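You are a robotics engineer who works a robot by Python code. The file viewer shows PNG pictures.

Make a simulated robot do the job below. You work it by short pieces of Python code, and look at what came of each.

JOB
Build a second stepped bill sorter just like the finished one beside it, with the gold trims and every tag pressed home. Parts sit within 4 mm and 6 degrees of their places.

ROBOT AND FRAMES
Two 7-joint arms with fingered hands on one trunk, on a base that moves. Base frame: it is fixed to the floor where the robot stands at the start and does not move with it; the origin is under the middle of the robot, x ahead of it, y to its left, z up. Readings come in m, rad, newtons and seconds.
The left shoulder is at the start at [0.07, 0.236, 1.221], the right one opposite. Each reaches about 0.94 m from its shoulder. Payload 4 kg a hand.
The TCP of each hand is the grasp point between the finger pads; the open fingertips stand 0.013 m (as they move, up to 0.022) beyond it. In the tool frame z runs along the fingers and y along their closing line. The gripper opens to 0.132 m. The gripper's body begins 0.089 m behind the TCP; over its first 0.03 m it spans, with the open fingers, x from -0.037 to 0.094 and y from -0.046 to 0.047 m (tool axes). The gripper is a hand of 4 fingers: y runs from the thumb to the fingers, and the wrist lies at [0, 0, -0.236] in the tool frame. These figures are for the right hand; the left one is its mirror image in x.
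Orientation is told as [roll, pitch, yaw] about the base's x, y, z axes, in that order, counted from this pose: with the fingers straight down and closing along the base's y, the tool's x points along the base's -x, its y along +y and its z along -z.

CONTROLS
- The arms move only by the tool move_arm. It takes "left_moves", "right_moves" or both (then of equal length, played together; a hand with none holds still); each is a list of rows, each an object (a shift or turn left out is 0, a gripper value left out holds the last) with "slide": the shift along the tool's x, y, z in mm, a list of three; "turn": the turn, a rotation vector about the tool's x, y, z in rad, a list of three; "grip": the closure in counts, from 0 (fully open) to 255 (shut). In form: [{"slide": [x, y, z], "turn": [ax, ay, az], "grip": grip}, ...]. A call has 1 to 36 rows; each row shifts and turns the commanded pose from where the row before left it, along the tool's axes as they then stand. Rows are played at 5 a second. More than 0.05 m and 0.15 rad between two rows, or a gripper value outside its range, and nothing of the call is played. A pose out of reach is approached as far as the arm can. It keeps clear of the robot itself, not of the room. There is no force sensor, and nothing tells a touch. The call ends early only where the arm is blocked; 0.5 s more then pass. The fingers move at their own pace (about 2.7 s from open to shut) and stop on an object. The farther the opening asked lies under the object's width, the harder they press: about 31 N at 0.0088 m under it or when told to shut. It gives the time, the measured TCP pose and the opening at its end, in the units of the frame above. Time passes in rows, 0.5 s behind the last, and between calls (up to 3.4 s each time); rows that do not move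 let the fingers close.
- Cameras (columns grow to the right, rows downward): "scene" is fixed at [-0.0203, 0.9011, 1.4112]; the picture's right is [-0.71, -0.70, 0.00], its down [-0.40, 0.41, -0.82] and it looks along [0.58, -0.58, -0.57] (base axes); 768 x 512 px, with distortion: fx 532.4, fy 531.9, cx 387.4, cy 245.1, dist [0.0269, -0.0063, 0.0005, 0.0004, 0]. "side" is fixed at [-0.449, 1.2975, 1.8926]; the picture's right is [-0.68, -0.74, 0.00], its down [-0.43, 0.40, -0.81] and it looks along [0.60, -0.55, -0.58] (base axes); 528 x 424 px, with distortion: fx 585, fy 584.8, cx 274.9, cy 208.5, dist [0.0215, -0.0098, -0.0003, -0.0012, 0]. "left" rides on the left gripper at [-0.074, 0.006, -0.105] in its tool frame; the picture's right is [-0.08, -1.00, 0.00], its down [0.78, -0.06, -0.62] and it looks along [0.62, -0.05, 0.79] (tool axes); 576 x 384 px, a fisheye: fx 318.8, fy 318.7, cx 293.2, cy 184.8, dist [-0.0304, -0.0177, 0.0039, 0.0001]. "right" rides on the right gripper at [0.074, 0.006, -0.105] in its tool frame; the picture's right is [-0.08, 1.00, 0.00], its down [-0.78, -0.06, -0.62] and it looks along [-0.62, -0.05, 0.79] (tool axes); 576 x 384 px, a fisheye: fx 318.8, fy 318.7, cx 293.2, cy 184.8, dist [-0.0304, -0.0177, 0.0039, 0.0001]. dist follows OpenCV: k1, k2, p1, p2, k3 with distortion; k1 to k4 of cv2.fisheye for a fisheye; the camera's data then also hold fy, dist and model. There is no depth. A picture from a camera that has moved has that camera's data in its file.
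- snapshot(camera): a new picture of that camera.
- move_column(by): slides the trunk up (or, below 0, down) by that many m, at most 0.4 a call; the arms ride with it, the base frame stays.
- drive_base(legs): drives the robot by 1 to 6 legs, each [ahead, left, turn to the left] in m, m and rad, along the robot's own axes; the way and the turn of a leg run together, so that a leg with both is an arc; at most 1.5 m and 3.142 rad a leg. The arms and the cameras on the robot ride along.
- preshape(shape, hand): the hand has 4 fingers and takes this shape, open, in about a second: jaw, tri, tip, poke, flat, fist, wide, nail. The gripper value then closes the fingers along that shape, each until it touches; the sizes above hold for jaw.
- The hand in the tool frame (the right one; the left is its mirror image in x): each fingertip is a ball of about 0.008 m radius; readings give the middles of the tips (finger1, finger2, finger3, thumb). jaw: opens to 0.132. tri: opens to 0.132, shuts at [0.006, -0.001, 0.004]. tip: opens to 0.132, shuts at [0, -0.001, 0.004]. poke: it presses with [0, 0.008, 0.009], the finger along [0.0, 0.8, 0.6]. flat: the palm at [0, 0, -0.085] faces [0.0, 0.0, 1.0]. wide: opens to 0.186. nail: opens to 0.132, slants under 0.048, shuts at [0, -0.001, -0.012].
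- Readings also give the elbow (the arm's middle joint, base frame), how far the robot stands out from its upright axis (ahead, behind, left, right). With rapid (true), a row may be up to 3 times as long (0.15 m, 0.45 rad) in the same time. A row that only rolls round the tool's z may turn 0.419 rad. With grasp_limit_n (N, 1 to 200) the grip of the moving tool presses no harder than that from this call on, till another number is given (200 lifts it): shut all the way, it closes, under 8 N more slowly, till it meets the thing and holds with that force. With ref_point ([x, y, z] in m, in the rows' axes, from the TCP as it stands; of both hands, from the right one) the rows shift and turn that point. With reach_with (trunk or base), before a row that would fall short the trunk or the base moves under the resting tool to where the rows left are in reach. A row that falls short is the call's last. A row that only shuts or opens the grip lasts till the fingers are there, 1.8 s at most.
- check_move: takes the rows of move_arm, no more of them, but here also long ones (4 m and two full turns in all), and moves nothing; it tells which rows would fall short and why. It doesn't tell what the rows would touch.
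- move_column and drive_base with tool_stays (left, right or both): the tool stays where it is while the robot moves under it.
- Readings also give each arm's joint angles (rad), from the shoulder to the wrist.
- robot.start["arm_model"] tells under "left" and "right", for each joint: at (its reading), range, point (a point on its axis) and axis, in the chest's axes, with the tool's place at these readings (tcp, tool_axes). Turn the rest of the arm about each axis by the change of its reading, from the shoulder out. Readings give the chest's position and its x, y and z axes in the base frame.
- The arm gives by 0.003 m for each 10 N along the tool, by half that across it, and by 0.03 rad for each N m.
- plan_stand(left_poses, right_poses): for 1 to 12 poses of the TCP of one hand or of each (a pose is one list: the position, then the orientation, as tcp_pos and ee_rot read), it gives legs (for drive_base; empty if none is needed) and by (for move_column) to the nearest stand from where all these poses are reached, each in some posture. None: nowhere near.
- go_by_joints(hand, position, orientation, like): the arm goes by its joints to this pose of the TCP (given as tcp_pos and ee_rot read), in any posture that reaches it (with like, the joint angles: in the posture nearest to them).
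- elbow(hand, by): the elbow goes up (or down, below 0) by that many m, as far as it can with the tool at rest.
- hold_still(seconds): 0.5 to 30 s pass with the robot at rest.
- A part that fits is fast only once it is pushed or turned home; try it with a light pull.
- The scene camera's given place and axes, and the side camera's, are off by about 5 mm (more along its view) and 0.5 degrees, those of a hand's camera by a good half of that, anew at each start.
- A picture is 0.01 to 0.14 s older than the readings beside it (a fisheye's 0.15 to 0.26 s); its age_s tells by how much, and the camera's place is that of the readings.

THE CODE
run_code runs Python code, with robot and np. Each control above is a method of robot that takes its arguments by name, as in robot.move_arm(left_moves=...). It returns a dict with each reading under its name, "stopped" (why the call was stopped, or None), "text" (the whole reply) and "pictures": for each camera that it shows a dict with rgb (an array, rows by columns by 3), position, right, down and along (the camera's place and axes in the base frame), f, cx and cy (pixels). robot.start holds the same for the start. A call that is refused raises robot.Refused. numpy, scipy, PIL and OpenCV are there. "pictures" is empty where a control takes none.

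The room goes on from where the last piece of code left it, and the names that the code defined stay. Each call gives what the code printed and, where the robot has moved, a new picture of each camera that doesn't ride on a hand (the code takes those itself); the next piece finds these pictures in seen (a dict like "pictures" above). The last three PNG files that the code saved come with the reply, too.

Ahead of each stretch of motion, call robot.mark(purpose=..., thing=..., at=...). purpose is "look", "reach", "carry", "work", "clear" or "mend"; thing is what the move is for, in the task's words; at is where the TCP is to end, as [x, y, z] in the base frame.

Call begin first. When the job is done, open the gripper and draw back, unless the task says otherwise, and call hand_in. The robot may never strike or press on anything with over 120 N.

Request:
begin()

```text
The code runs in /workdir/runs/start0.
time: 0.0
left_tcp_pos: [0.3363, 0.4543, 1.0782]
left_ee_rot: [-0.002, 0.0, 0.001]
left_finger_gap: 0.1318
left_shape: jaw
left_fingertips: [[-0.0238, 0.0744, 0.0047], [0.0, 0.0736, 0.0052], [0.0232, 0.0738, 0.0053], [0.0005, -0.0761, 0.0043]]
left_joint angles: [0.243, 2.286, -0.162, 2.231, -1.199, 0.613, -2.513]
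left_elbow: [0.0471, 0.4998, 1.4451]
right_tcp_pos: [0.4804, 0.073, 1.122]
right_ee_rot: [-0.002, 0.002, 0.0]
right_finger_gap: 0.132
right_shape: jaw
right_fingertips: [[0.0223, 0.0745, 0.0045], [-0.0005, 0.0735, 0.0056], [-0.0226, 0.0737, 0.0052], [0.0001, -0.0758, 0.0045]]
right_joint angles: [2.276, -0.035, -1.833, 1.463, -1.37, 0.73, 1.478]
right_elbow: [0.3392, -0.1949, 1.4387]
trunk travel left (down, up): [-0.7, 0.24]
robot x, y, heading: [-0.0013, 0.0008, 0.002]
stands out: [0.527, 0.288, 0.586, 0.294]
chest position: [0.0029, 0.0011, 1.2206]
chest axes: [[1.0, 0.0, -0.0026], [0.0, 1.0, -0.002], [0.0026, 0.002, 1.0]]
at 0 s; pictures: scene, side
```

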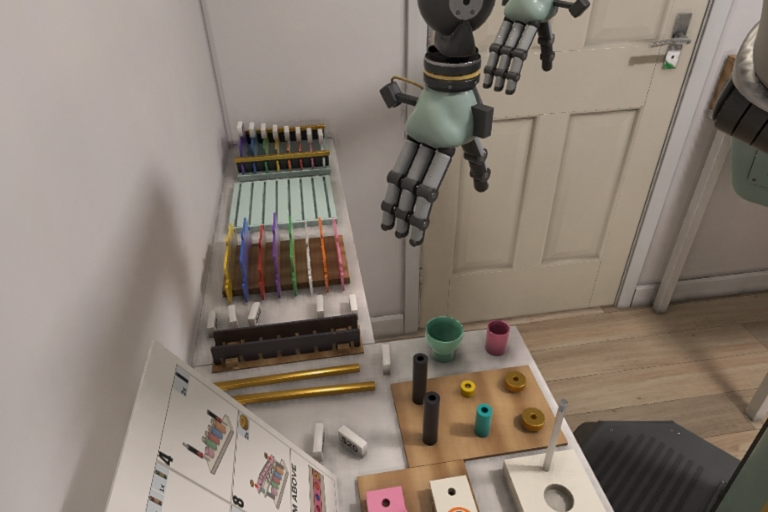

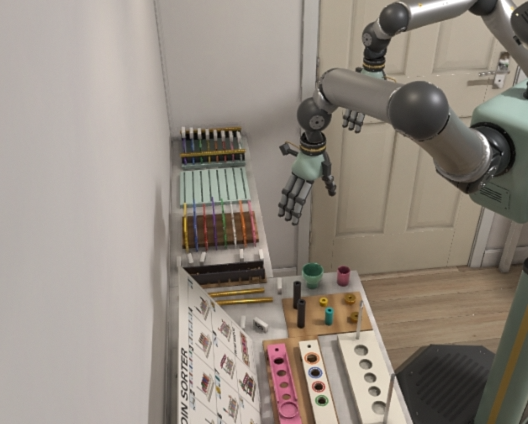

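```python
import numpy as np, cv2, json
from PIL import Image
print(robot.start.keys())
for k,v in robot.start.items():
    if k not in ('pictures','text'): print(k, v)
P={}
for c in ['scene','side','left','right']:
    r=robot.snapshot(camera=c)
    p=r['pictures'][c]
    P[c]=p
    print(c,{k:v for k,v in p.items() if k!='rgb'})
    Image.fromarray(p['rgb']).save(f'{c}0.png')
im=Image.fromarray(P['scene']['rgb']).crop((170,100,410,420)).resize((960,1280),Image.LANCZOS); im.save('z1.png')
Image.fromarray(P['left']['rgb']).resize((1152,768),Image.LANCZOS).save('z2.png')
Image.fromarray(P['right']['rgb']).resize((1152,768),Image.LANCZOS).save('z3.png')
```

```text
dict_keys(['stopped', 'text', 'time', 'left_tcp_pos', 'left_ee_rot', 'left_finger_gap', 'left_shape', 'left_fingertips', 'left_joint angles', 'left_elbow', 'right_tcp_pos', 'right_ee_rot', 'right_finger_gap', 'right_shape', 'right_fingertips', 'right_joint angles', 'right_elbow', 'trunk travel left (down, up)', 'robot x, y, heading', 'stands out', 'chest position', 'chest axes', 'pictures', 'arm_model'])
stopped None
time 0.0
left_tcp_pos [0.3363, 0.4543, 1.0782]
left_ee_rot [-0.002, 0.0, 0.001]
left_finger_gap 0.1318
left_shape jaw
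left_fingertips [[-0.0238, 0.0744, 0.0047], [0.0, 0.0736, 0.0052], [0.0232, 0.0738, 0.0053], [0.0005, -0.0761, 0.0043]]
left_joint angles [0.243, 2.286, -0.162, 2.231, -1.199, 0.613, -2.513]
left_elbow [0.0471, 0.4998, 1.4451]
right_tcp_pos [0.4804, 0.073, 1.122]
right_ee_rot [-0.002, 0.002, 0.0]
right_finger_gap 0.132
right_shape jaw
right_fingertips [[0.0223, 0.0745, 0.0045], [-0.0005, 0.0735, 0.0056], [-0.0226, 0.0737, 0.0052], [0.0001, -0.0758, 0.0045]]
right_joint angles [2.276, -0.035, -1.833, 1.463, -1.37, 0.73, 1.478]
right_elbow [0.3392, -0.1949, 1.4387]
trunk travel left (down, up) [-0.7, 0.24]
robot x, y, heading [-0.0013, 0.0008, 0.002]
stands out [0.527, 0.288, 0.586, 0.294]
chest position [0.0029, 0.0011, 1.2206]
chest axes [[1.0, 0.0, -0.0026], [0.0, 1.0, -0.002], [0.0026, 0.002, 1.0]]
arm_model {'left': {'at': [0.24295, 2.2869, -0.16197, 2.22983, -1.19852, 0.61313, -2.51258], 'range': [[-1.15192, 2.96706], [-0.40143, 2.56563], [-2.56563, 2.56563], [0.03491, 2.51327], [-1.46608, 1.46608], [-2.00713, 2.00713], [-3.00197, 3.00197]], 'point': [[0.0669, 0.1599, 0.0008], [0.0669, 0.2331, 0.0009], [0.0503, 0.3116, 0.0674], [0.0424, 0.498, 0.2264], [0.3034, 0.4129, 0.1621], [0.3303, 0.4496, 0.0982], [0.3305, 0.4498, 0.0432]], 'axis': [[0.0, -1.0, -0.002], [0.97, -0.0005, 0.243], [0.1595, -0.7531, -0.6382], [0.0245, 0.6493, -0.7601], [-0.4782, -0.6601, -0.5793], [-0.8089, 0.588, -0.0023], [-0.0047, -0.0026, 1.0]], 'slides': [False, False, False, False, False, False, False], 'tcp': [0.3314, 0.4502, -0.1382], 'tool_axes': [[-1.0, -0.0004, -0.0047], [-0.0005, 1.0, 0.0026], [0.0047, 0.0026, -1.0]]}, 'right': {'at': [2.27661, -0.0356, -1.83277, 1.46311, -1.36939, 0.73007, 1.47882], 'range': [[-1.15192, 2.96706], [-0.40143, 2.56563], [-2.56563, 2.56563], [0.03491, 2.51327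], [-1.46608, 1.46608], [-2.00713, 2.00713], [-3.00197, 3.00197]], 'point': [[0.0669, -0.1647, 0.0001], [0.0669, -0.2379, 0.0], [0.146, -0.2343, 0.0678], [0.335, -0.1957, 0.2191], [0.4207, 0.0721, 0.1992], [0.4731, 0.0675, 0.1409], [0.4733, 0.0676, 0.0859]], 'axis': [[0.0, -1.0, -0.002], [0.6506, 0.0015, -0.7594], [0.7589, 0.0342, 0.6503], [-0.6354, 0.2574, 0.728], [0.7392, -0.0697, 0.6699], [0.0916, 0.9958, 0.0026], [0.0041, 0.0022, -1.0]], 'slides': [False, False, False, False, False, False, False], 'tcp': [0.474, 0.068, -0.0954], 'tool_axes': [[-1.0, -0.0002, -0.0041], [-0.0002, 1.0, 0.0022], [0.0041, 0.0022, -1.0]]}}
scene {'position': array([-0.0203,  0.9011,  1.4112]), 'right': array([-0.7124, -0.7018,  0.    ]), 'down': array([-0.401 ,  0.4071, -0.8206]), 'along': array([ 0.5759, -0.5846, -0.5714]), 'f': 532.4, 'cx': 387.4, 'cy': 245.1, 'fy': 531.9, 'dist': array([ 0.0269, -0.0063,  0.0005,  0.0004,  0.    ]), 'model': 'radial', 'age_s': 0.086}
side {'position': array([-0.449 ,  1.2975,  1.8926]), 'right': array([-0.6768, -0.7362,  0.    ]), 'down': array([-0.4305,  0.3958, -0.8112]), 'along': array([ 0.5971, -0.549 , -0.5848]), 'f': 585.0, 'cx': 274.9, 'cy': 208.5, 'fy': 584.8, 'dist': array([ 0.0215, -0.0098, -0.0003, -0.0012,  0.    ]), 'model': 'radial', 'age_s': 0.1}
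left {'position': array([0.4098, 0.4612, 1.1836]), 'right': array([ 0.0786, -0.9969,  0.0022]), 'down': array([-0.7851, -0.0605,  0.6164]), 'along': array([-0.6143, -0.0502, -0.7874]), 'f': 318.8, 'cx': 293.2, 'cy': 184.8, 'fy': 318.7, 'dist': array([-0.0304, -0.0177,  0.0039,  0.0001]), 'model': 'fisheye', 'age_s': 0.229}
right {'position': array([0.4071, 0.0784, 1.2288]), 'right': array([ 0.0755,  0.9971, -0.0034]), 'down': array([ 0.7857, -0.0574,  0.616 ]), 'along': array([ 0.614 , -0.0492, -0.7878]), 'f': 318.8, 'cx': 293.2, 'cy': 184.8, 'fy': 318.7, 'dist': array([-0.0304, -0.0177,  0.0039,  0.0001]), 'model': 'fisheye', 'age_s': 0.174}
at 0 s; pictures: z1.png, z2.png, z3.png
```

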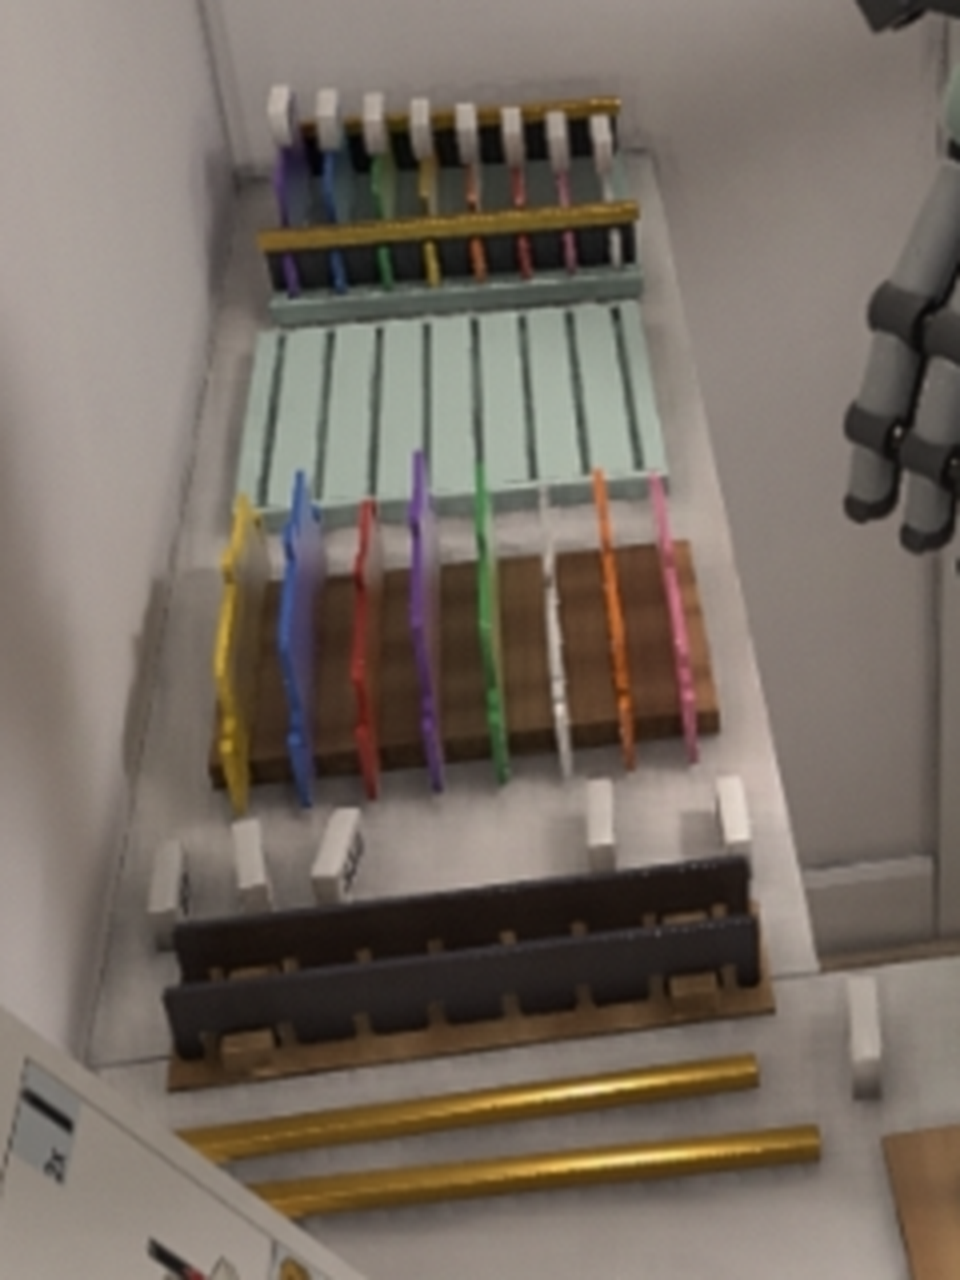

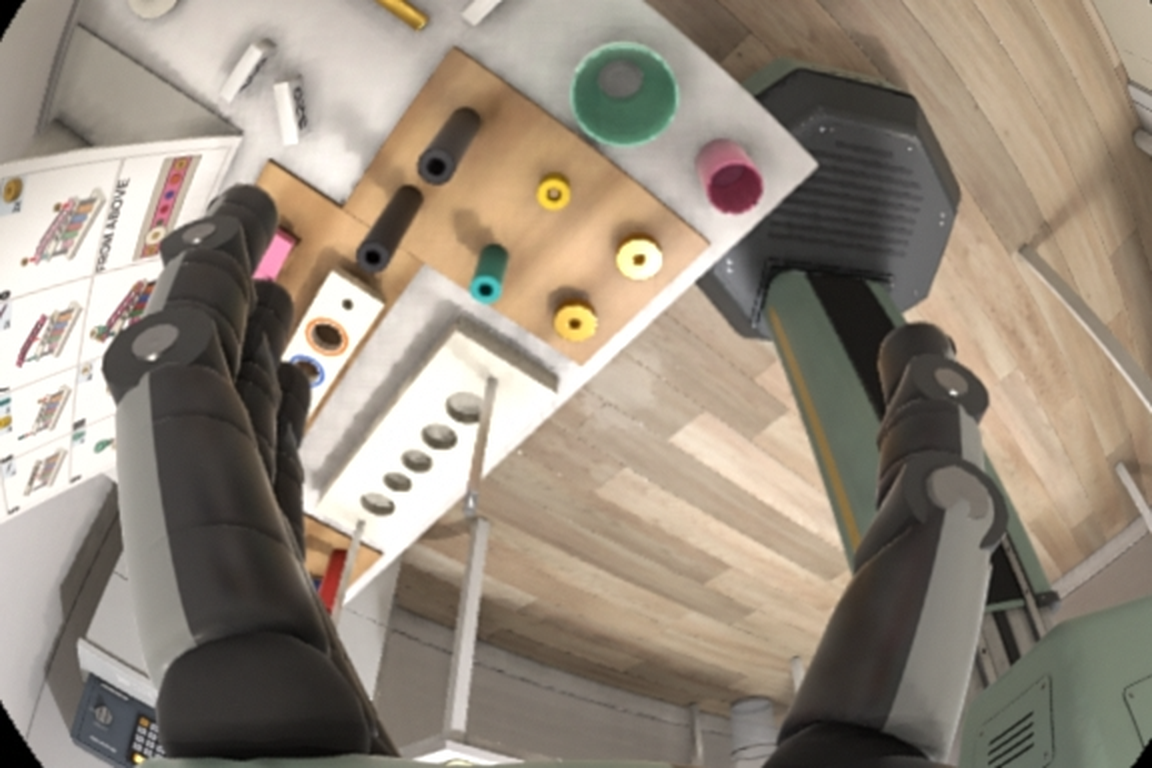

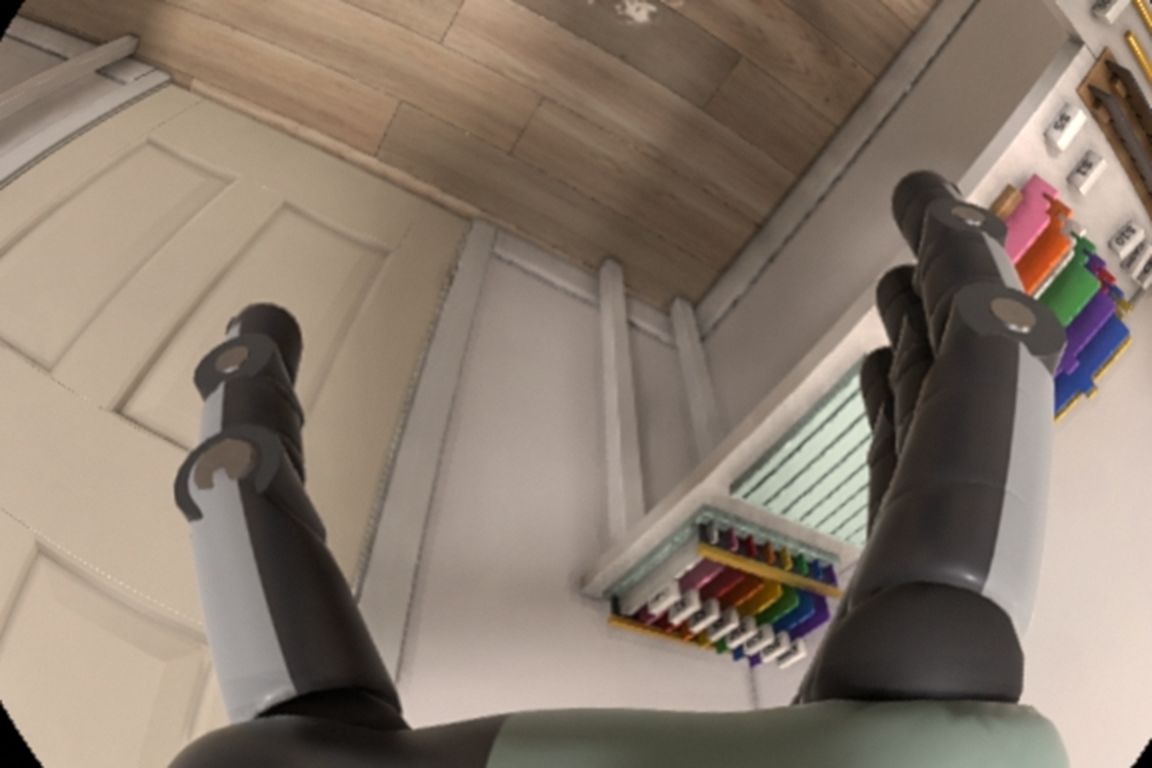

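```python
lib = r'''
import numpy as np, cv2
from PIL import Image, ImageDraw
from scipy.spatial.transform import Rotation as Rot
def camR(p): 
    R=np.array([p['right'],p['down'],p['along']],float)
    u,s,vt=np.linalg.svd(R); return u@vt
def Kmat(p): return np.array([[p['f'],0,p['cx']],[0,p['fy'],p['cy']],[0,0,1.]])
def ray(p,uv):
    uv=np.array(uv,float).reshape(-1,1,2)
    if p['model']=='fisheye':
        x=(uv[:,0,0]-p['cx'])/p['f']; y=(uv[:,0,1]-p['cy'])/p['fy']
        td=np.hypot(x,y); th=td.copy(); k=p['dist']
        for _ in range(20):
            th=td/(1+k[0]*th**2+k[1]*th**4+k[2]*th**6+k[3]*th**8)
        s=np.sin(th)/np.maximum(td,1e-9)
        d=np.stack([x*s,y*s,np.cos(th)],1)
    else:
        n=cv2.undistortPoints(uv,Kmat(p),np.array(p['dist'],float)).reshape(-1,2)
        d=np.c_[n,np.ones(len(n))]
    d=d/np.linalg.norm(d,axis=1)[:,None]
    return d@camR(p)
def proj(p,X):
    X=np.array(X,float).reshape(-1,3)
    c=(X-p['position'])@camR(p).T
    if p['model']=='fisheye':
        r=np.hypot(c[:,0],c[:,1]); th=np.arctan2(r,c[:,2]); k=p['dist']
        td=th*(1+k[0]*th**2+k[1]*th**4+k[2]*th**6+k[3]*th**8)
        s=td/np.maximum(r,1e-9)
        return np.c_[p['cx']+p['f']*c[:,0]*s,p['cy']+p['fy']*c[:,1]*s]
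    x=c[:,0]/c[:,2]; y=c[:,1]/c[:,2]; k1,k2,p1,p2,k3=p['dist']; r2=x*x+y*y
    g=1+k1*r2+k2*r2**2+k3*r2**3
    xd=x*g+2*p1*x*y+p2*(r2+2*x*x); yd=y*g+p1*(r2+2*y*y)+2*p2*x*y
    return np.c_[p['cx']+p['f']*xd,p['cy']+p['fy']*yd]
def onz(p,uv,z):
    d=ray(p,uv); t=(z-p['position'][2])/d[:,2]
    return p['position']+d*t[:,None]
def tri(obs):
    A=np.zeros((3,3)); b=np.zeros(3)
    for p,uv in obs:
        d=ray(p,uv)[0]; M=np.eye(3)-np.outer(d,d); A+=M; b+=M@p['position']
    X=np.linalg.solve(A,b)
    return X,[np.round(proj(p,X)[0]-np.array(uv),1).tolist() for p,uv in obs]
def zoom(p,box,s,name,grid=10,pts=None,gain=1.0):
    x0,y0,x1,y1=box
    rgb=p['rgb'] if isinstance(p,dict) else p
    a=np.clip(rgb.astype(float)*gain,0,255).astype(np.uint8)
    im=Image.fromarray(a).crop(box).resize(((x1-x0)*s,(y1-y0)*s),Image.BICUBIC)
    d=ImageDraw.Draw(im)
    if grid:
        for x in range((x0//grid+1)*grid,x1,grid):
            X=(x-x0+.5)*s; d.line([X,0,X,8],fill=(255,0,0)); d.text((X-8,10),str(x),fill=(255,0,0))
        for y in range((y0//grid+1)*grid,y1,grid):
            Y=(y-y0+.5)*s; d.line([0,Y,8,Y],fill=(255,0,0)); d.text((10,Y-5),str(y),fill=(255,0,0))
    if pts is not None:
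        for u,v in pts:
            X=(u-x0+.5)*s;Y=(v-y0+.5)*s; d.ellipse([X-2,Y-2,X+2,Y+2],outline=(255,0,0))
    im.save(name); return im
'''
open('lib.py','w').write(lib); exec(lib)
zoom(P['scene'],(220,110,350,240),9,'z1.png',gain=1.3)
zoom(P['side'],(165,115,295,315),7,'z2.png',gain=1.2)
zoom(P['right'],(285,160,450,345),7,'z3.png',gain=1.2)
```

```text
at 0 s; pictures: z1.png, z2.png, z3.png
```

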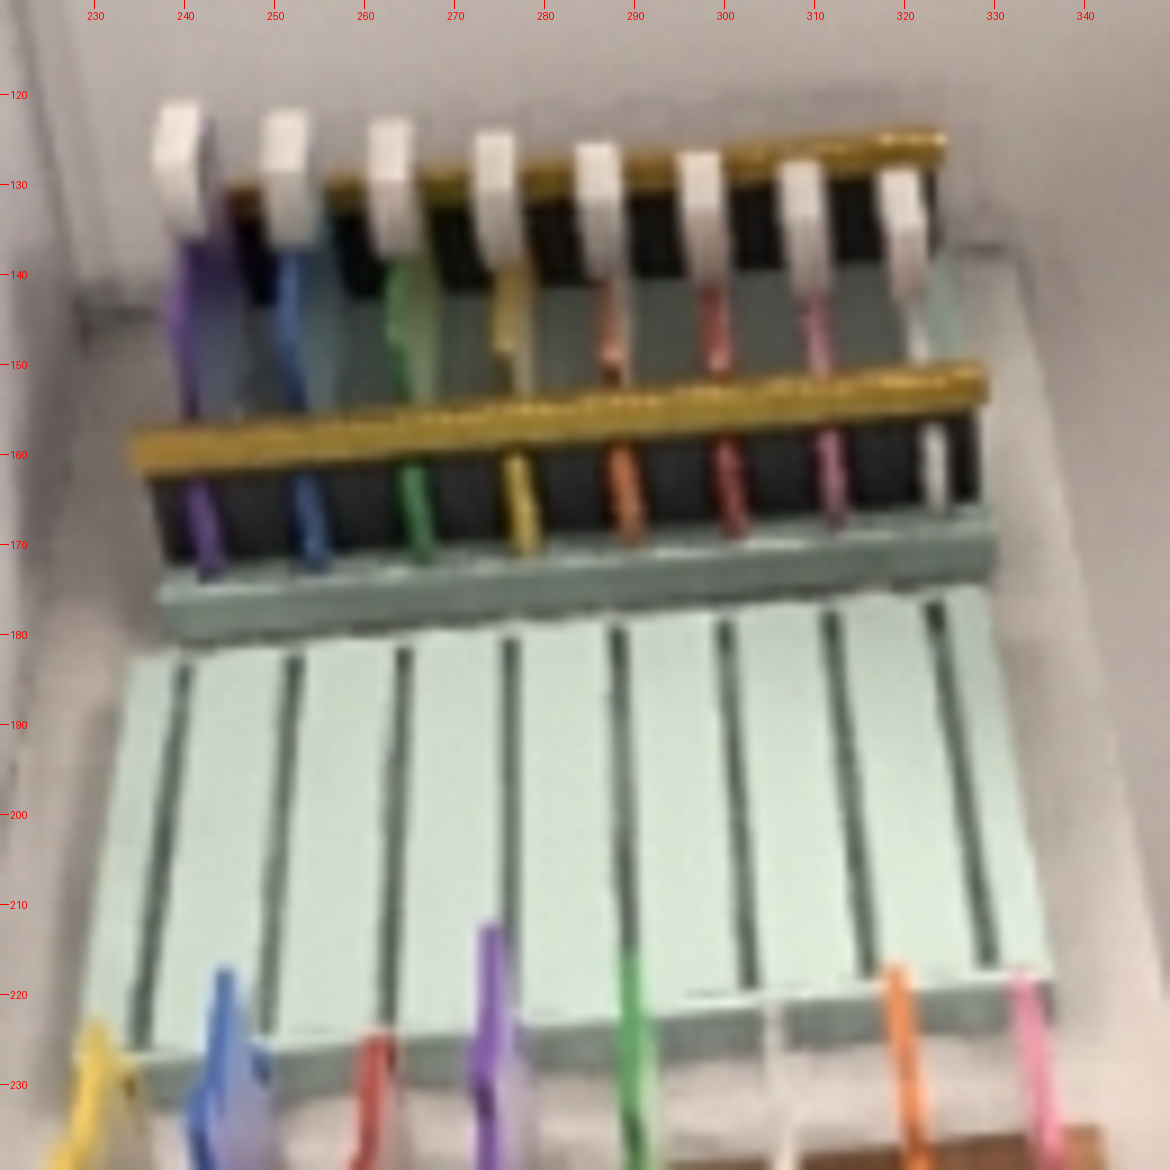

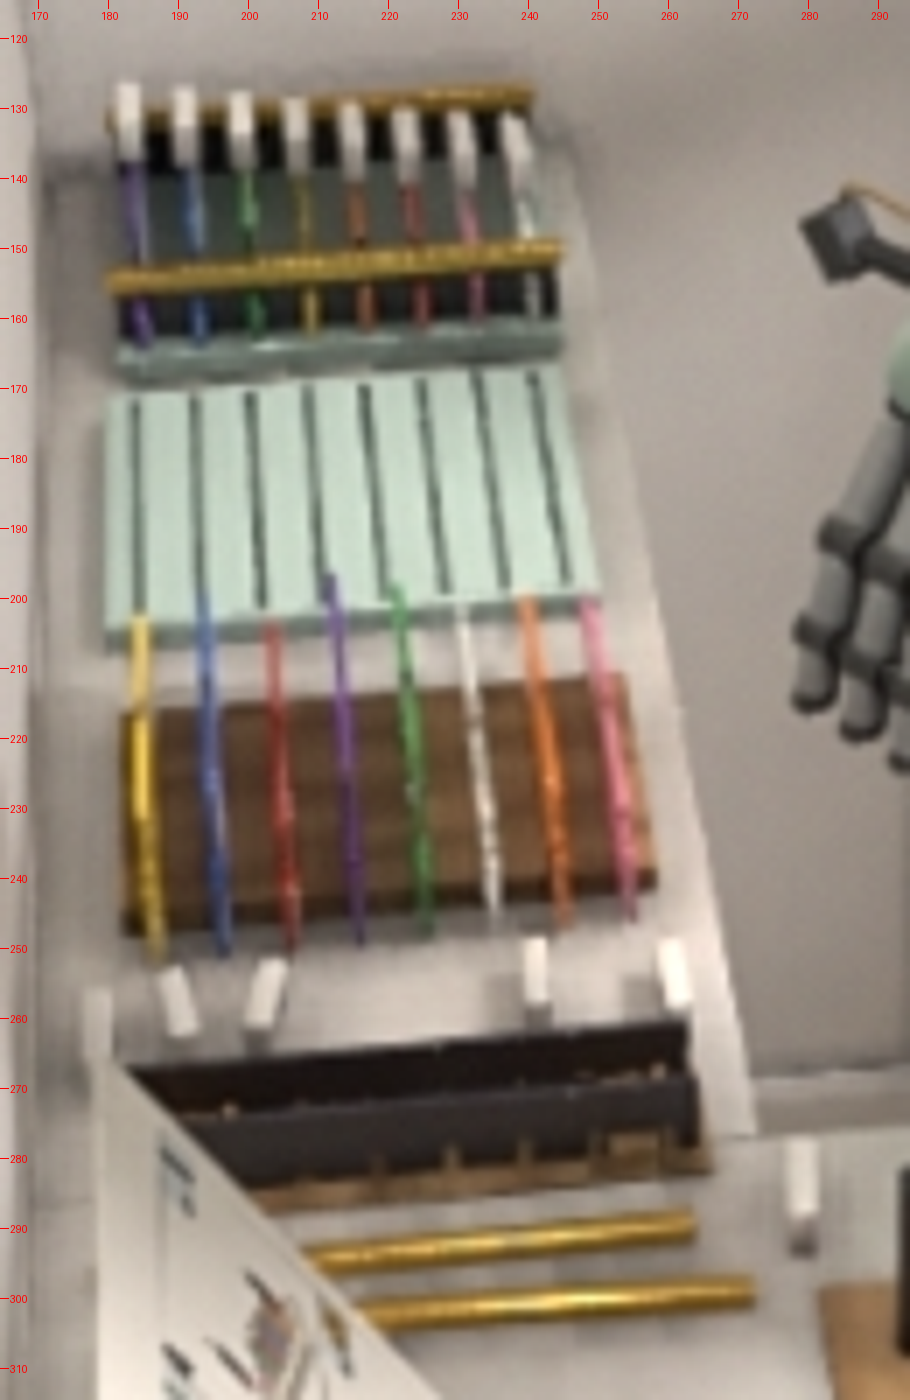

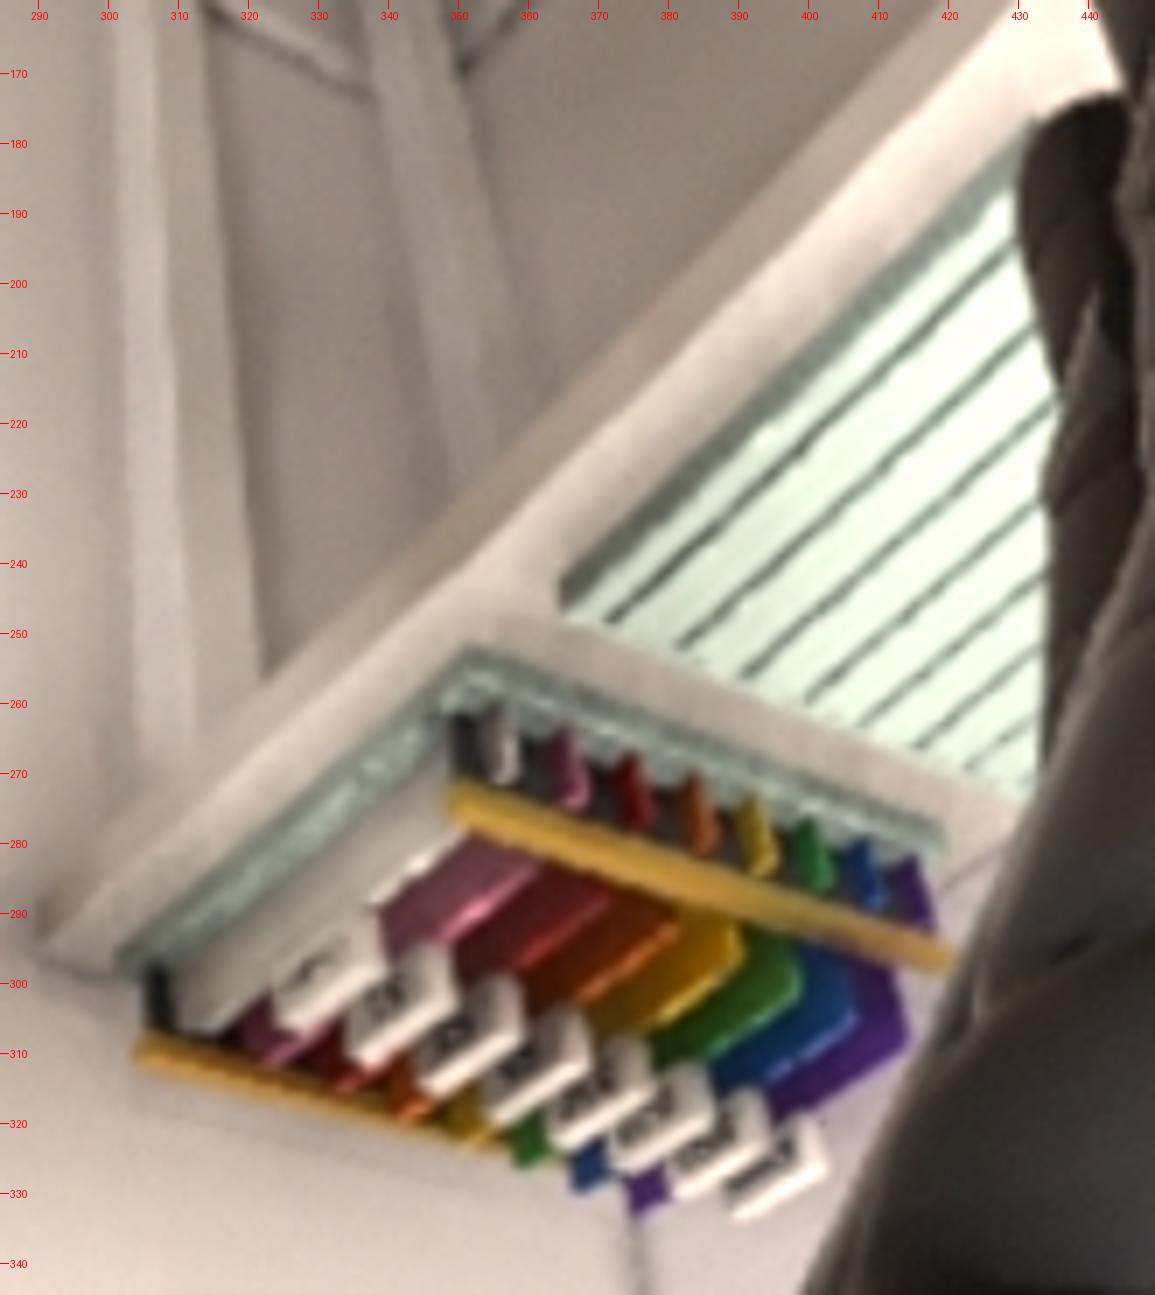

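```python
S,D,Lc,Rc=P['scene'],P['side'],P['left'],P['right']
np.set_printoptions(precision=4,suppress=True,linewidth=150)
print('base far front', tri([(S,(328.5,174.5)),(D,(244.5,166.5)),(Rc,(364.5,247))]))
print('slot0 far', tri([(S,(323.3,176.3)),(D,(240.5,167.5)),(Rc,(371,248.5))]))
print('slot1 far', tri([(S,(311.6,177.3)),(D,(232.5,167.8)),(Rc,(381,252.5))]))
print('slot2 far', tri([(S,(300,178.3)),(D,(224.5,168.5)),(Rc,(390.3,256.5))]))
print('slot3 far', tri([(S,(288.1,179.3)),(D,(216.5,169.3)),(Rc,(399,260))]))
print('trim near front', tri([(S,(329,152)),(D,(244.5,150.5)),(Rc,(348.5,274))]))
print('trim near back', tri([(S,(234,160)),(D,(179.5,154.7)),(Rc,(420,296.5))]))
print('trim far front', tri([(S,(324.3,126)),(D,(240.3,128.3)),(Rc,(304,309))]))
print('tag0', tri([(S,(319.3,130.5)),(D,(237.5,132)),(Rc,(332,302))]))
print('tag7', tri([(S,(239,123.5)),(D,(182.7,128.5)),(Rc,(396,329))]))
zoom(S,(195,200,405,420),6,'z1.png',gain=1.2)
zoom(Rc,(475,0,576,215),7,'z2.png',gain=1.1)
zoom(Lc,(50,0,290,120),6,'z3.png',gain=1.0)
```

```text
base far front (array([0.902 , 0.1845, 0.8133]), [[-4.7, 0.2], [3.3, 0.1], [-0.1, 0.3]])
slot0 far (array([0.9068, 0.1983, 0.813 ]), [[-5.1, -0.3], [3.4, 0.1], [-0.2, -0.4]])
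slot1 far (array([0.9227, 0.2214, 0.8135]), [[-5.1, -0.4], [3.3, 0.3], [-0.3, -0.2]])
slot2 far (array([0.9389, 0.2442, 0.8133]), [[-5.3, -0.4], [3.3, 0.1], [-0.4, -0.5]])
slot3 far (array([0.9554, 0.2669, 0.8126]), [[-5.2, -0.3], [3.2, -0.0], [-0.4, -0.5]])
trim near front (array([0.9405, 0.1494, 0.8488]), [[-5.2, 0.0], [3.5, -0.2], [-0.1, -0.4]])
trim near back (array([1.072 , 0.336 , 0.8473]), [[-5.5, -0.3], [3.4, 0.2], [-0.5, -0.1]])
trim far front (array([1.0778, 0.0518, 0.8481]), [[-5.3, 0.1], [3.7, -0.2], [-0.1, -0.2]])
tag0 (array([1.0174, 0.1148, 0.8731]), [[-5.1, -0.4], [3.8, 1.3], [-0.3, 1.7]])
tag7 (array([1.1298, 0.2743, 0.9039]), [[-5.2, 0.3], [3.5, 0.5], [-0.5, 0.9]])
at 0 s; pictures: z1.png, z2.png, z3.png
```

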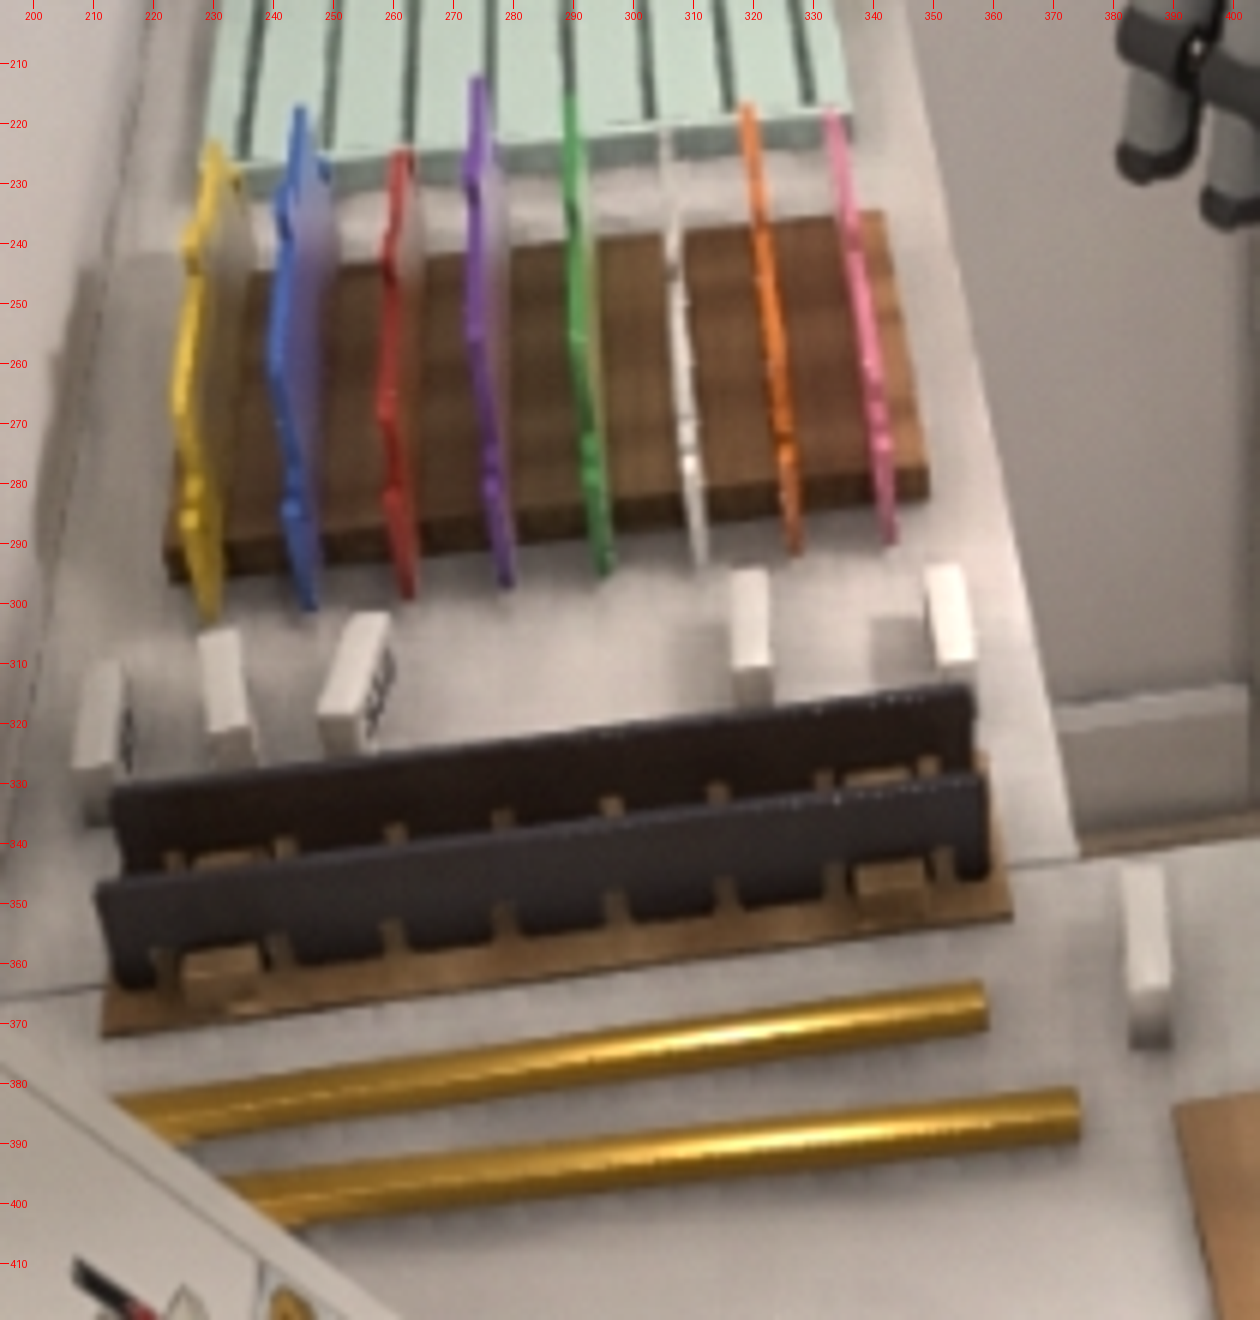

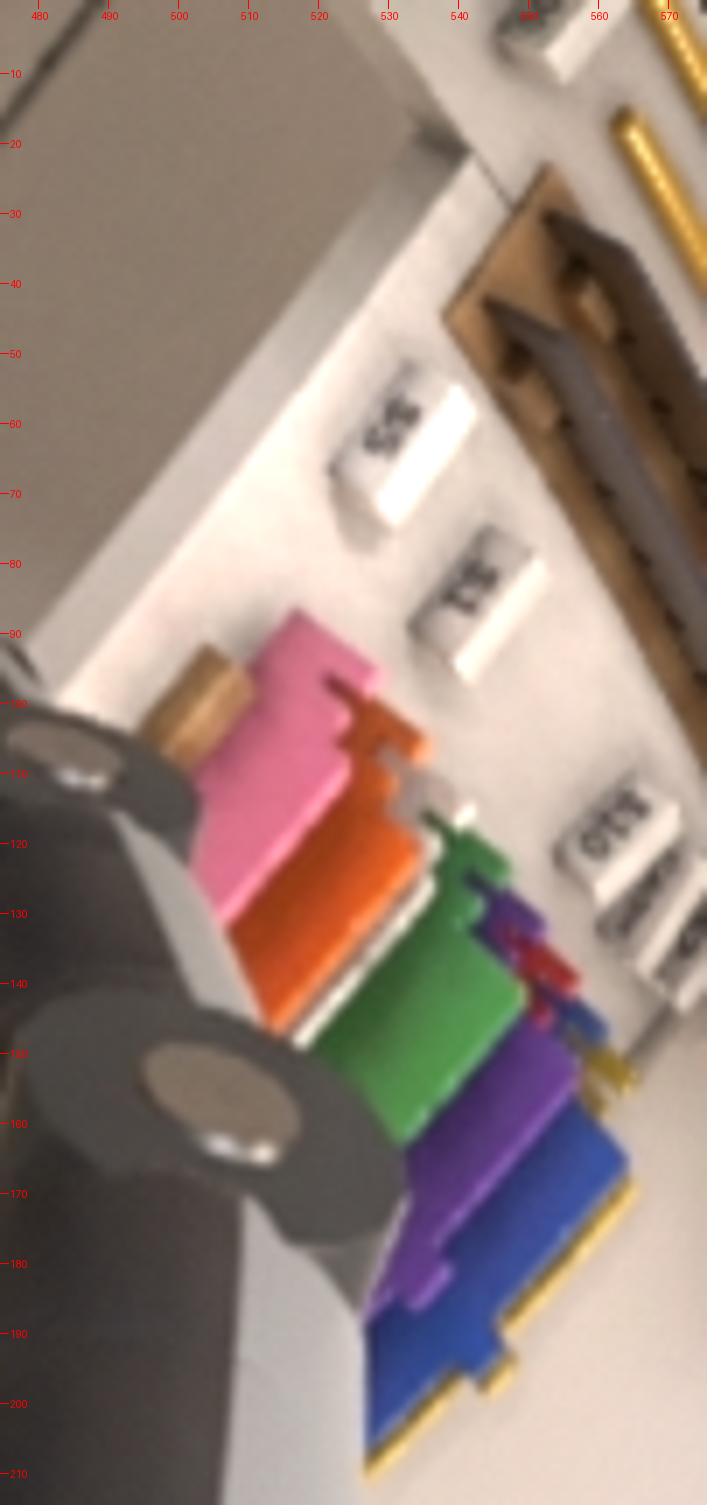

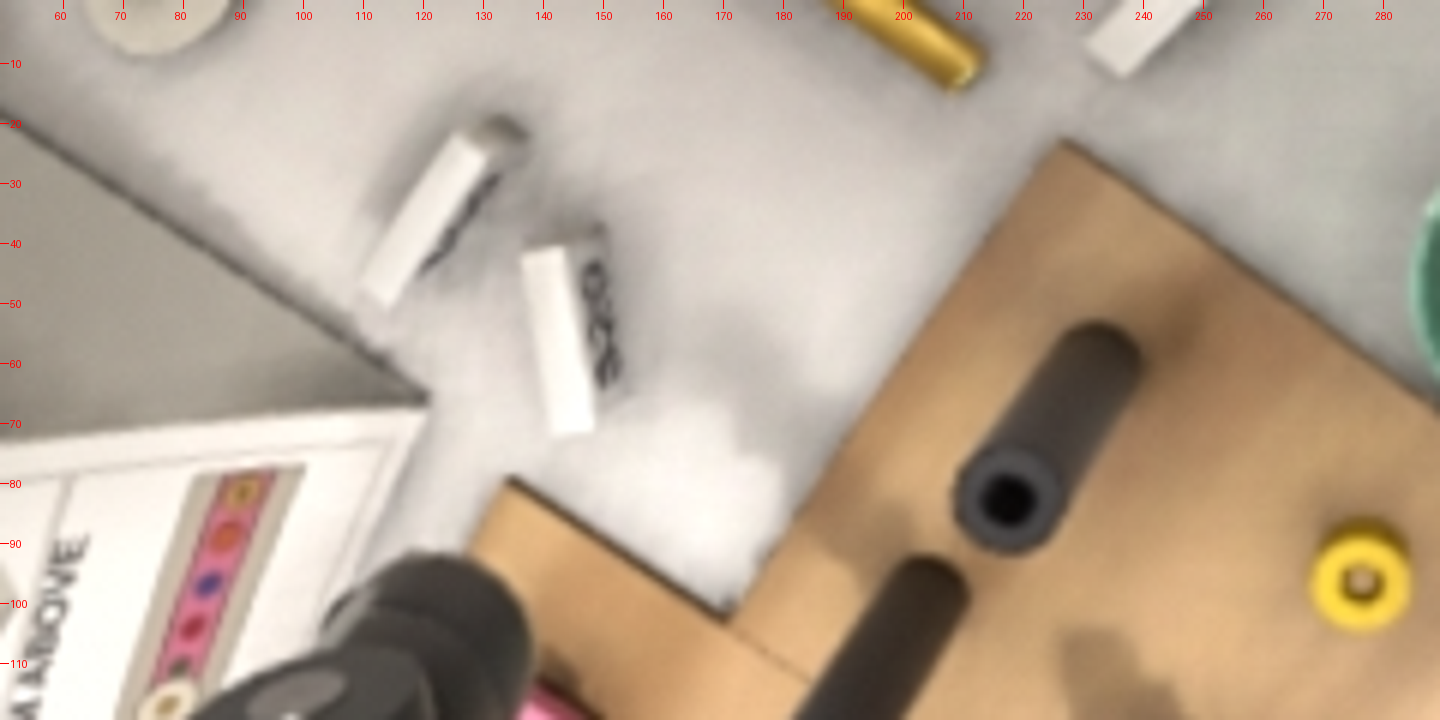

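```python
from scipy.optimize import least_squares
def adj(p,d):
    q=dict(p); R=camR(p)@Rot.from_rotvec(d[3:6]).as_matrix().T
    q['position']=p['position']+d[:3]; q['right'],q['down'],q['along']=R; return q
obs={
'bff':[('scene',(328.5,174.5)),('side',(244.5,166.5)),('right',(364.5,247))],
's0':[('scene',(323.3,176.3)),('side',(240.5,167.5)),('right',(371,248.5))],
's1':[('scene',(311.6,177.3)),('side',(232.5,167.8)),('right',(381,252.5))],
's3':[('scene',(288.1,179.3)),('side',(216.5,169.3)),('right',(399,260))],
'tnf':[('scene',(329,152)),('side',(244.5,150.5)),('right',(348.5,274))],
'tnb':[('scene',(234,160)),('side',(179.5,154.7)),('right',(420,296.5))],
'tff':[('scene',(324.3,126)),('side',(240.3,128.3)),('right',(304,309))],
'shelfcorner':[('scene',(374.3,342.5)),('side',(272.5,276.7)),('right',(541.5,21))],
'standcorner':[('scene',(363.3,352)),('side',(266,282)),('right',(553,23))],
'trim1':[('scene',(359,367)),('side',(263.8,289.3)),('right',(563,16))],
'trim2':[('scene',(374.5,384.7)),('side',(272.3,299)),('left',(211,11.5))],
'matcorner':[('scene',(390,384)),('side',(281.5,298.7)),('left',(226.5,22.5))],
'tube1':[('scene',(420.3,358)),('side',(297,284)),('left',(217.5,83))],
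'tube2':[('scene',(431.7,396.5)),('side',(301.5,302.5)),('left',(186,128.5))],
'teal':[('scene',(484,408)),('side',(329,310)),('left',(242.8,144.5))],
'tabcorner':[('scene',(516,325.5)),('side',(359,270.5)),('left',(408.5,81.5))],
'gold1':[('scene',(516,377)),('side',(350,297)),('left',(319.5,129))],
'pinkear':[('scene',(343,290)),('side',(254.5,246)),('right',(517,86.5))],
}
cams=['scene','side','left','right']; names=list(obs)
X0=np.array([tri([(P[c],uv) for c,uv in obs[n]])[0] for n in names])
def res(x):
    cs={c:adj(P[c],x[6*i:6*i+6]) for i,c in enumerate(cams)}
    X=x[24:].reshape(-1,3); r=[]
    for n,Xi in zip(names,X):
        for c,uv in obs[n]: r+=list((proj(cs[c],Xi)[0]-uv)/0.6)
    for i,c in enumerate(cams):
        s=1 if i<2 else .6
        r+=list(x[6*i:6*i+3]/(0.005*s))+list(x[6*i+3:6*i+6]/(0.008*s))
    return np.array(r)
sol=least_squares(res,np.r_[np.zeros(24),X0.ravel()],loss='soft_l1')
print(sol.x[:24].reshape(4,6)); 
C={c:adj(P[c],sol.x[6*i:6*i+6]) for i,c in enumerate(cams)}
XX=dict(zip(names,sol.x[24:].reshape(-1,3)))
d=XX['tnb']-XX['tnf']; print('ang',np.degrees(np.arctan2(d[1],d[0])), np.linalg.norm(d))
d=XX['tff']-XX['tnf']; print('ang',np.degrees(np.arctan2(d[1],d[0])), np.linalg.norm(d))
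TH=np.radians(-35.5); RT=Rot.from_euler('z',TH).as_matrix()
toT=lambda X: np.array(X)@RT
toB=lambda X: np.array(X)@RT.T
for n in names: print(n,toT(XX[n]),[np.round(proj(C[c],XX[n])[0]-uv,1).tolist() for c,uv in obs[n]])
```

```text
[[ 0.      0.0001  0.0013  0.0071 -0.0044  0.0082]
 [-0.0001  0.0008 -0.0004 -0.0003  0.0011 -0.005 ]
 [ 0.0003 -0.0011 -0.0006 -0.0031 -0.     -0.0015]
 [-0.0003  0.0008  0.0002  0.0014  0.0009  0.0018]]
ang 55.39170937514227 0.22793767684658955
ang -35.39153512439786 0.16834552610314
bff [0.6261 0.6767 0.8126] [[0.4, 0.4], [-0.1, 0.0], [0.1, 0.5]]
s0 [0.6218 0.6906 0.8126] [[-0.1, -0.1], [0.0, -0.0], [-0.0, -0.1]]
s1 [0.621  0.7187 0.8131] [[-0.0, -0.2], [-0.0, 0.2], [-0.0, -0.1]]
s3 [0.6207 0.7746 0.8129] [[-0.0, -0.1], [-0.1, -0.2], [-0.0, -0.2]]
tnf [0.6778 0.6702 0.8484] [[-0.1, 0.1], [0.1, -0.4], [0.0, -0.1]]
tnb [0.6742 0.8981 0.8483] [[0.0, 0.0], [0.0, 0.1], [0.0, 0.1]]
tff [0.8461 0.6705 0.8477] [[-0.2, 0.2], [0.4, -0.4], [0.0, -0.0]]
shelfcorner [0.0655 0.6475 0.7969] [[-0.1, -0.2], [0.3, 0.5], [0.0, 0.0]]
standcorner [0.0453 0.6682 0.8   ] [[-0.4, -0.2], [0.1, 0.1], [-0.1, -0.4]]
trim1 [0.0138 0.6781 0.8021] [[0.0, -0.2], [0.0, 0.5], [0.0, 0.0]]
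trim2 [-0.0238  0.6603  0.8022] [[-0.2, -0.1], [-0.1, 0.2], [0.2, 0.2]]
matcorner [-0.0247  0.6369  0.8003] [[0.3, -0.2], [-0.4, 0.4], [-0.1, -0.0]]
tube1 [-0.0606  0.6023  0.8852] [[-0.0, 0.2], [0.0, -0.5], [0.0, 0.0]]
tube2 [-0.1253  0.6021  0.8861] [[0.2, 0.3], [-0.1, -0.9], [-0.0, -0.1]]
teal [-0.1243  0.5316  0.8484] [[0.2, 0.0], [0.2, -0.3], [-0.2, -0.2]]
tabcorner [0.0668 0.409  0.7932] [[0.2, 0.1], [-1.8, -0.0], [0.1, 0.1]]
gold1 [-0.0588  0.4608  0.8191] [[-0.3, 0.1], [0.3, -0.0], [0.1, 0.1]]
pinkear [0.1952 0.6843 0.8044] [[0.1, -0.0], [0.1, 0.4], [0.1, 0.3]]
at 0 s; pictures: none, as the robot has not moved
```

```python
TH=np.radians(-35.0); RT=Rot.from_euler('z',TH).as_matrix()
def ortho(p,z,ur,vr,s,name=None,grid=0.05,gain=1.0):
    us=np.arange(ur[0],ur[1],1/s); vs=np.arange(vr[1],vr[0],-1/s)
    U,V=np.meshgrid(us,vs); X=toB(np.stack([U.ravel(),V.ravel(),np.full(U.size,z)],1))
    uv=proj(p,X).astype(np.float32)
    im=cv2.remap(p['rgb'],uv[:,0].reshape(U.shape),uv[:,1].reshape(U.shape),cv2.INTER_CUBIC)
    im=np.clip(im*gain,0,255).astype(np.uint8)
    I=Image.fromarray(im); d=ImageDraw.Draw(I)
    if grid:
        for u in np.arange(np.ceil(ur[0]/grid)*grid,ur[1],grid):
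            x=(u-ur[0])*s; d.line([x,0,x,10],fill=(255,0,0)); d.text((x-10,12),f'{u:.3f}',fill=(255,0,0))
            for v in np.arange(np.ceil(vr[0]/grid)*grid,vr[1],grid):
                y=(vr[1]-v)*s; d.point([x,y],fill=(255,0,0)); d.ellipse([x-1,y-1,x+1,y+1],fill=(255,0,0))
        for v in np.arange(np.ceil(vr[0]/grid)*grid,vr[1],grid):
            y=(vr[1]-v)*s; d.line([0,y,10,y],fill=(255,0,0)); d.text((12,y-5),f'{v:.3f}',fill=(255,0,0))
    if name: I.save(name)
    return I
ortho(C['scene'],0.797,(-0.3,0.95),(0.35,1.05),1200,'z1.png')
ortho(C['side'],0.797,(-0.5,0.95),(0.3,1.05),1000,'z2.png')
ortho(C['right'],0.0,(-0.3,1.3),(-0.6,1.1),600,'z3.png',grid=0.1)
print(toT(robot.start['left_tcp_pos']),toT(robot.start['right_tcp_pos']),toT(C['scene']['position']),toT(C['side']['position']))
```

```text
[0.0149 0.565  1.0782] [0.3516 0.3353 1.122 ] [-0.5335  0.7266  1.4125] [-1.1125  0.8059  1.8922]
at 0 s; pictures: z1.png, z2.png, z3.png
```

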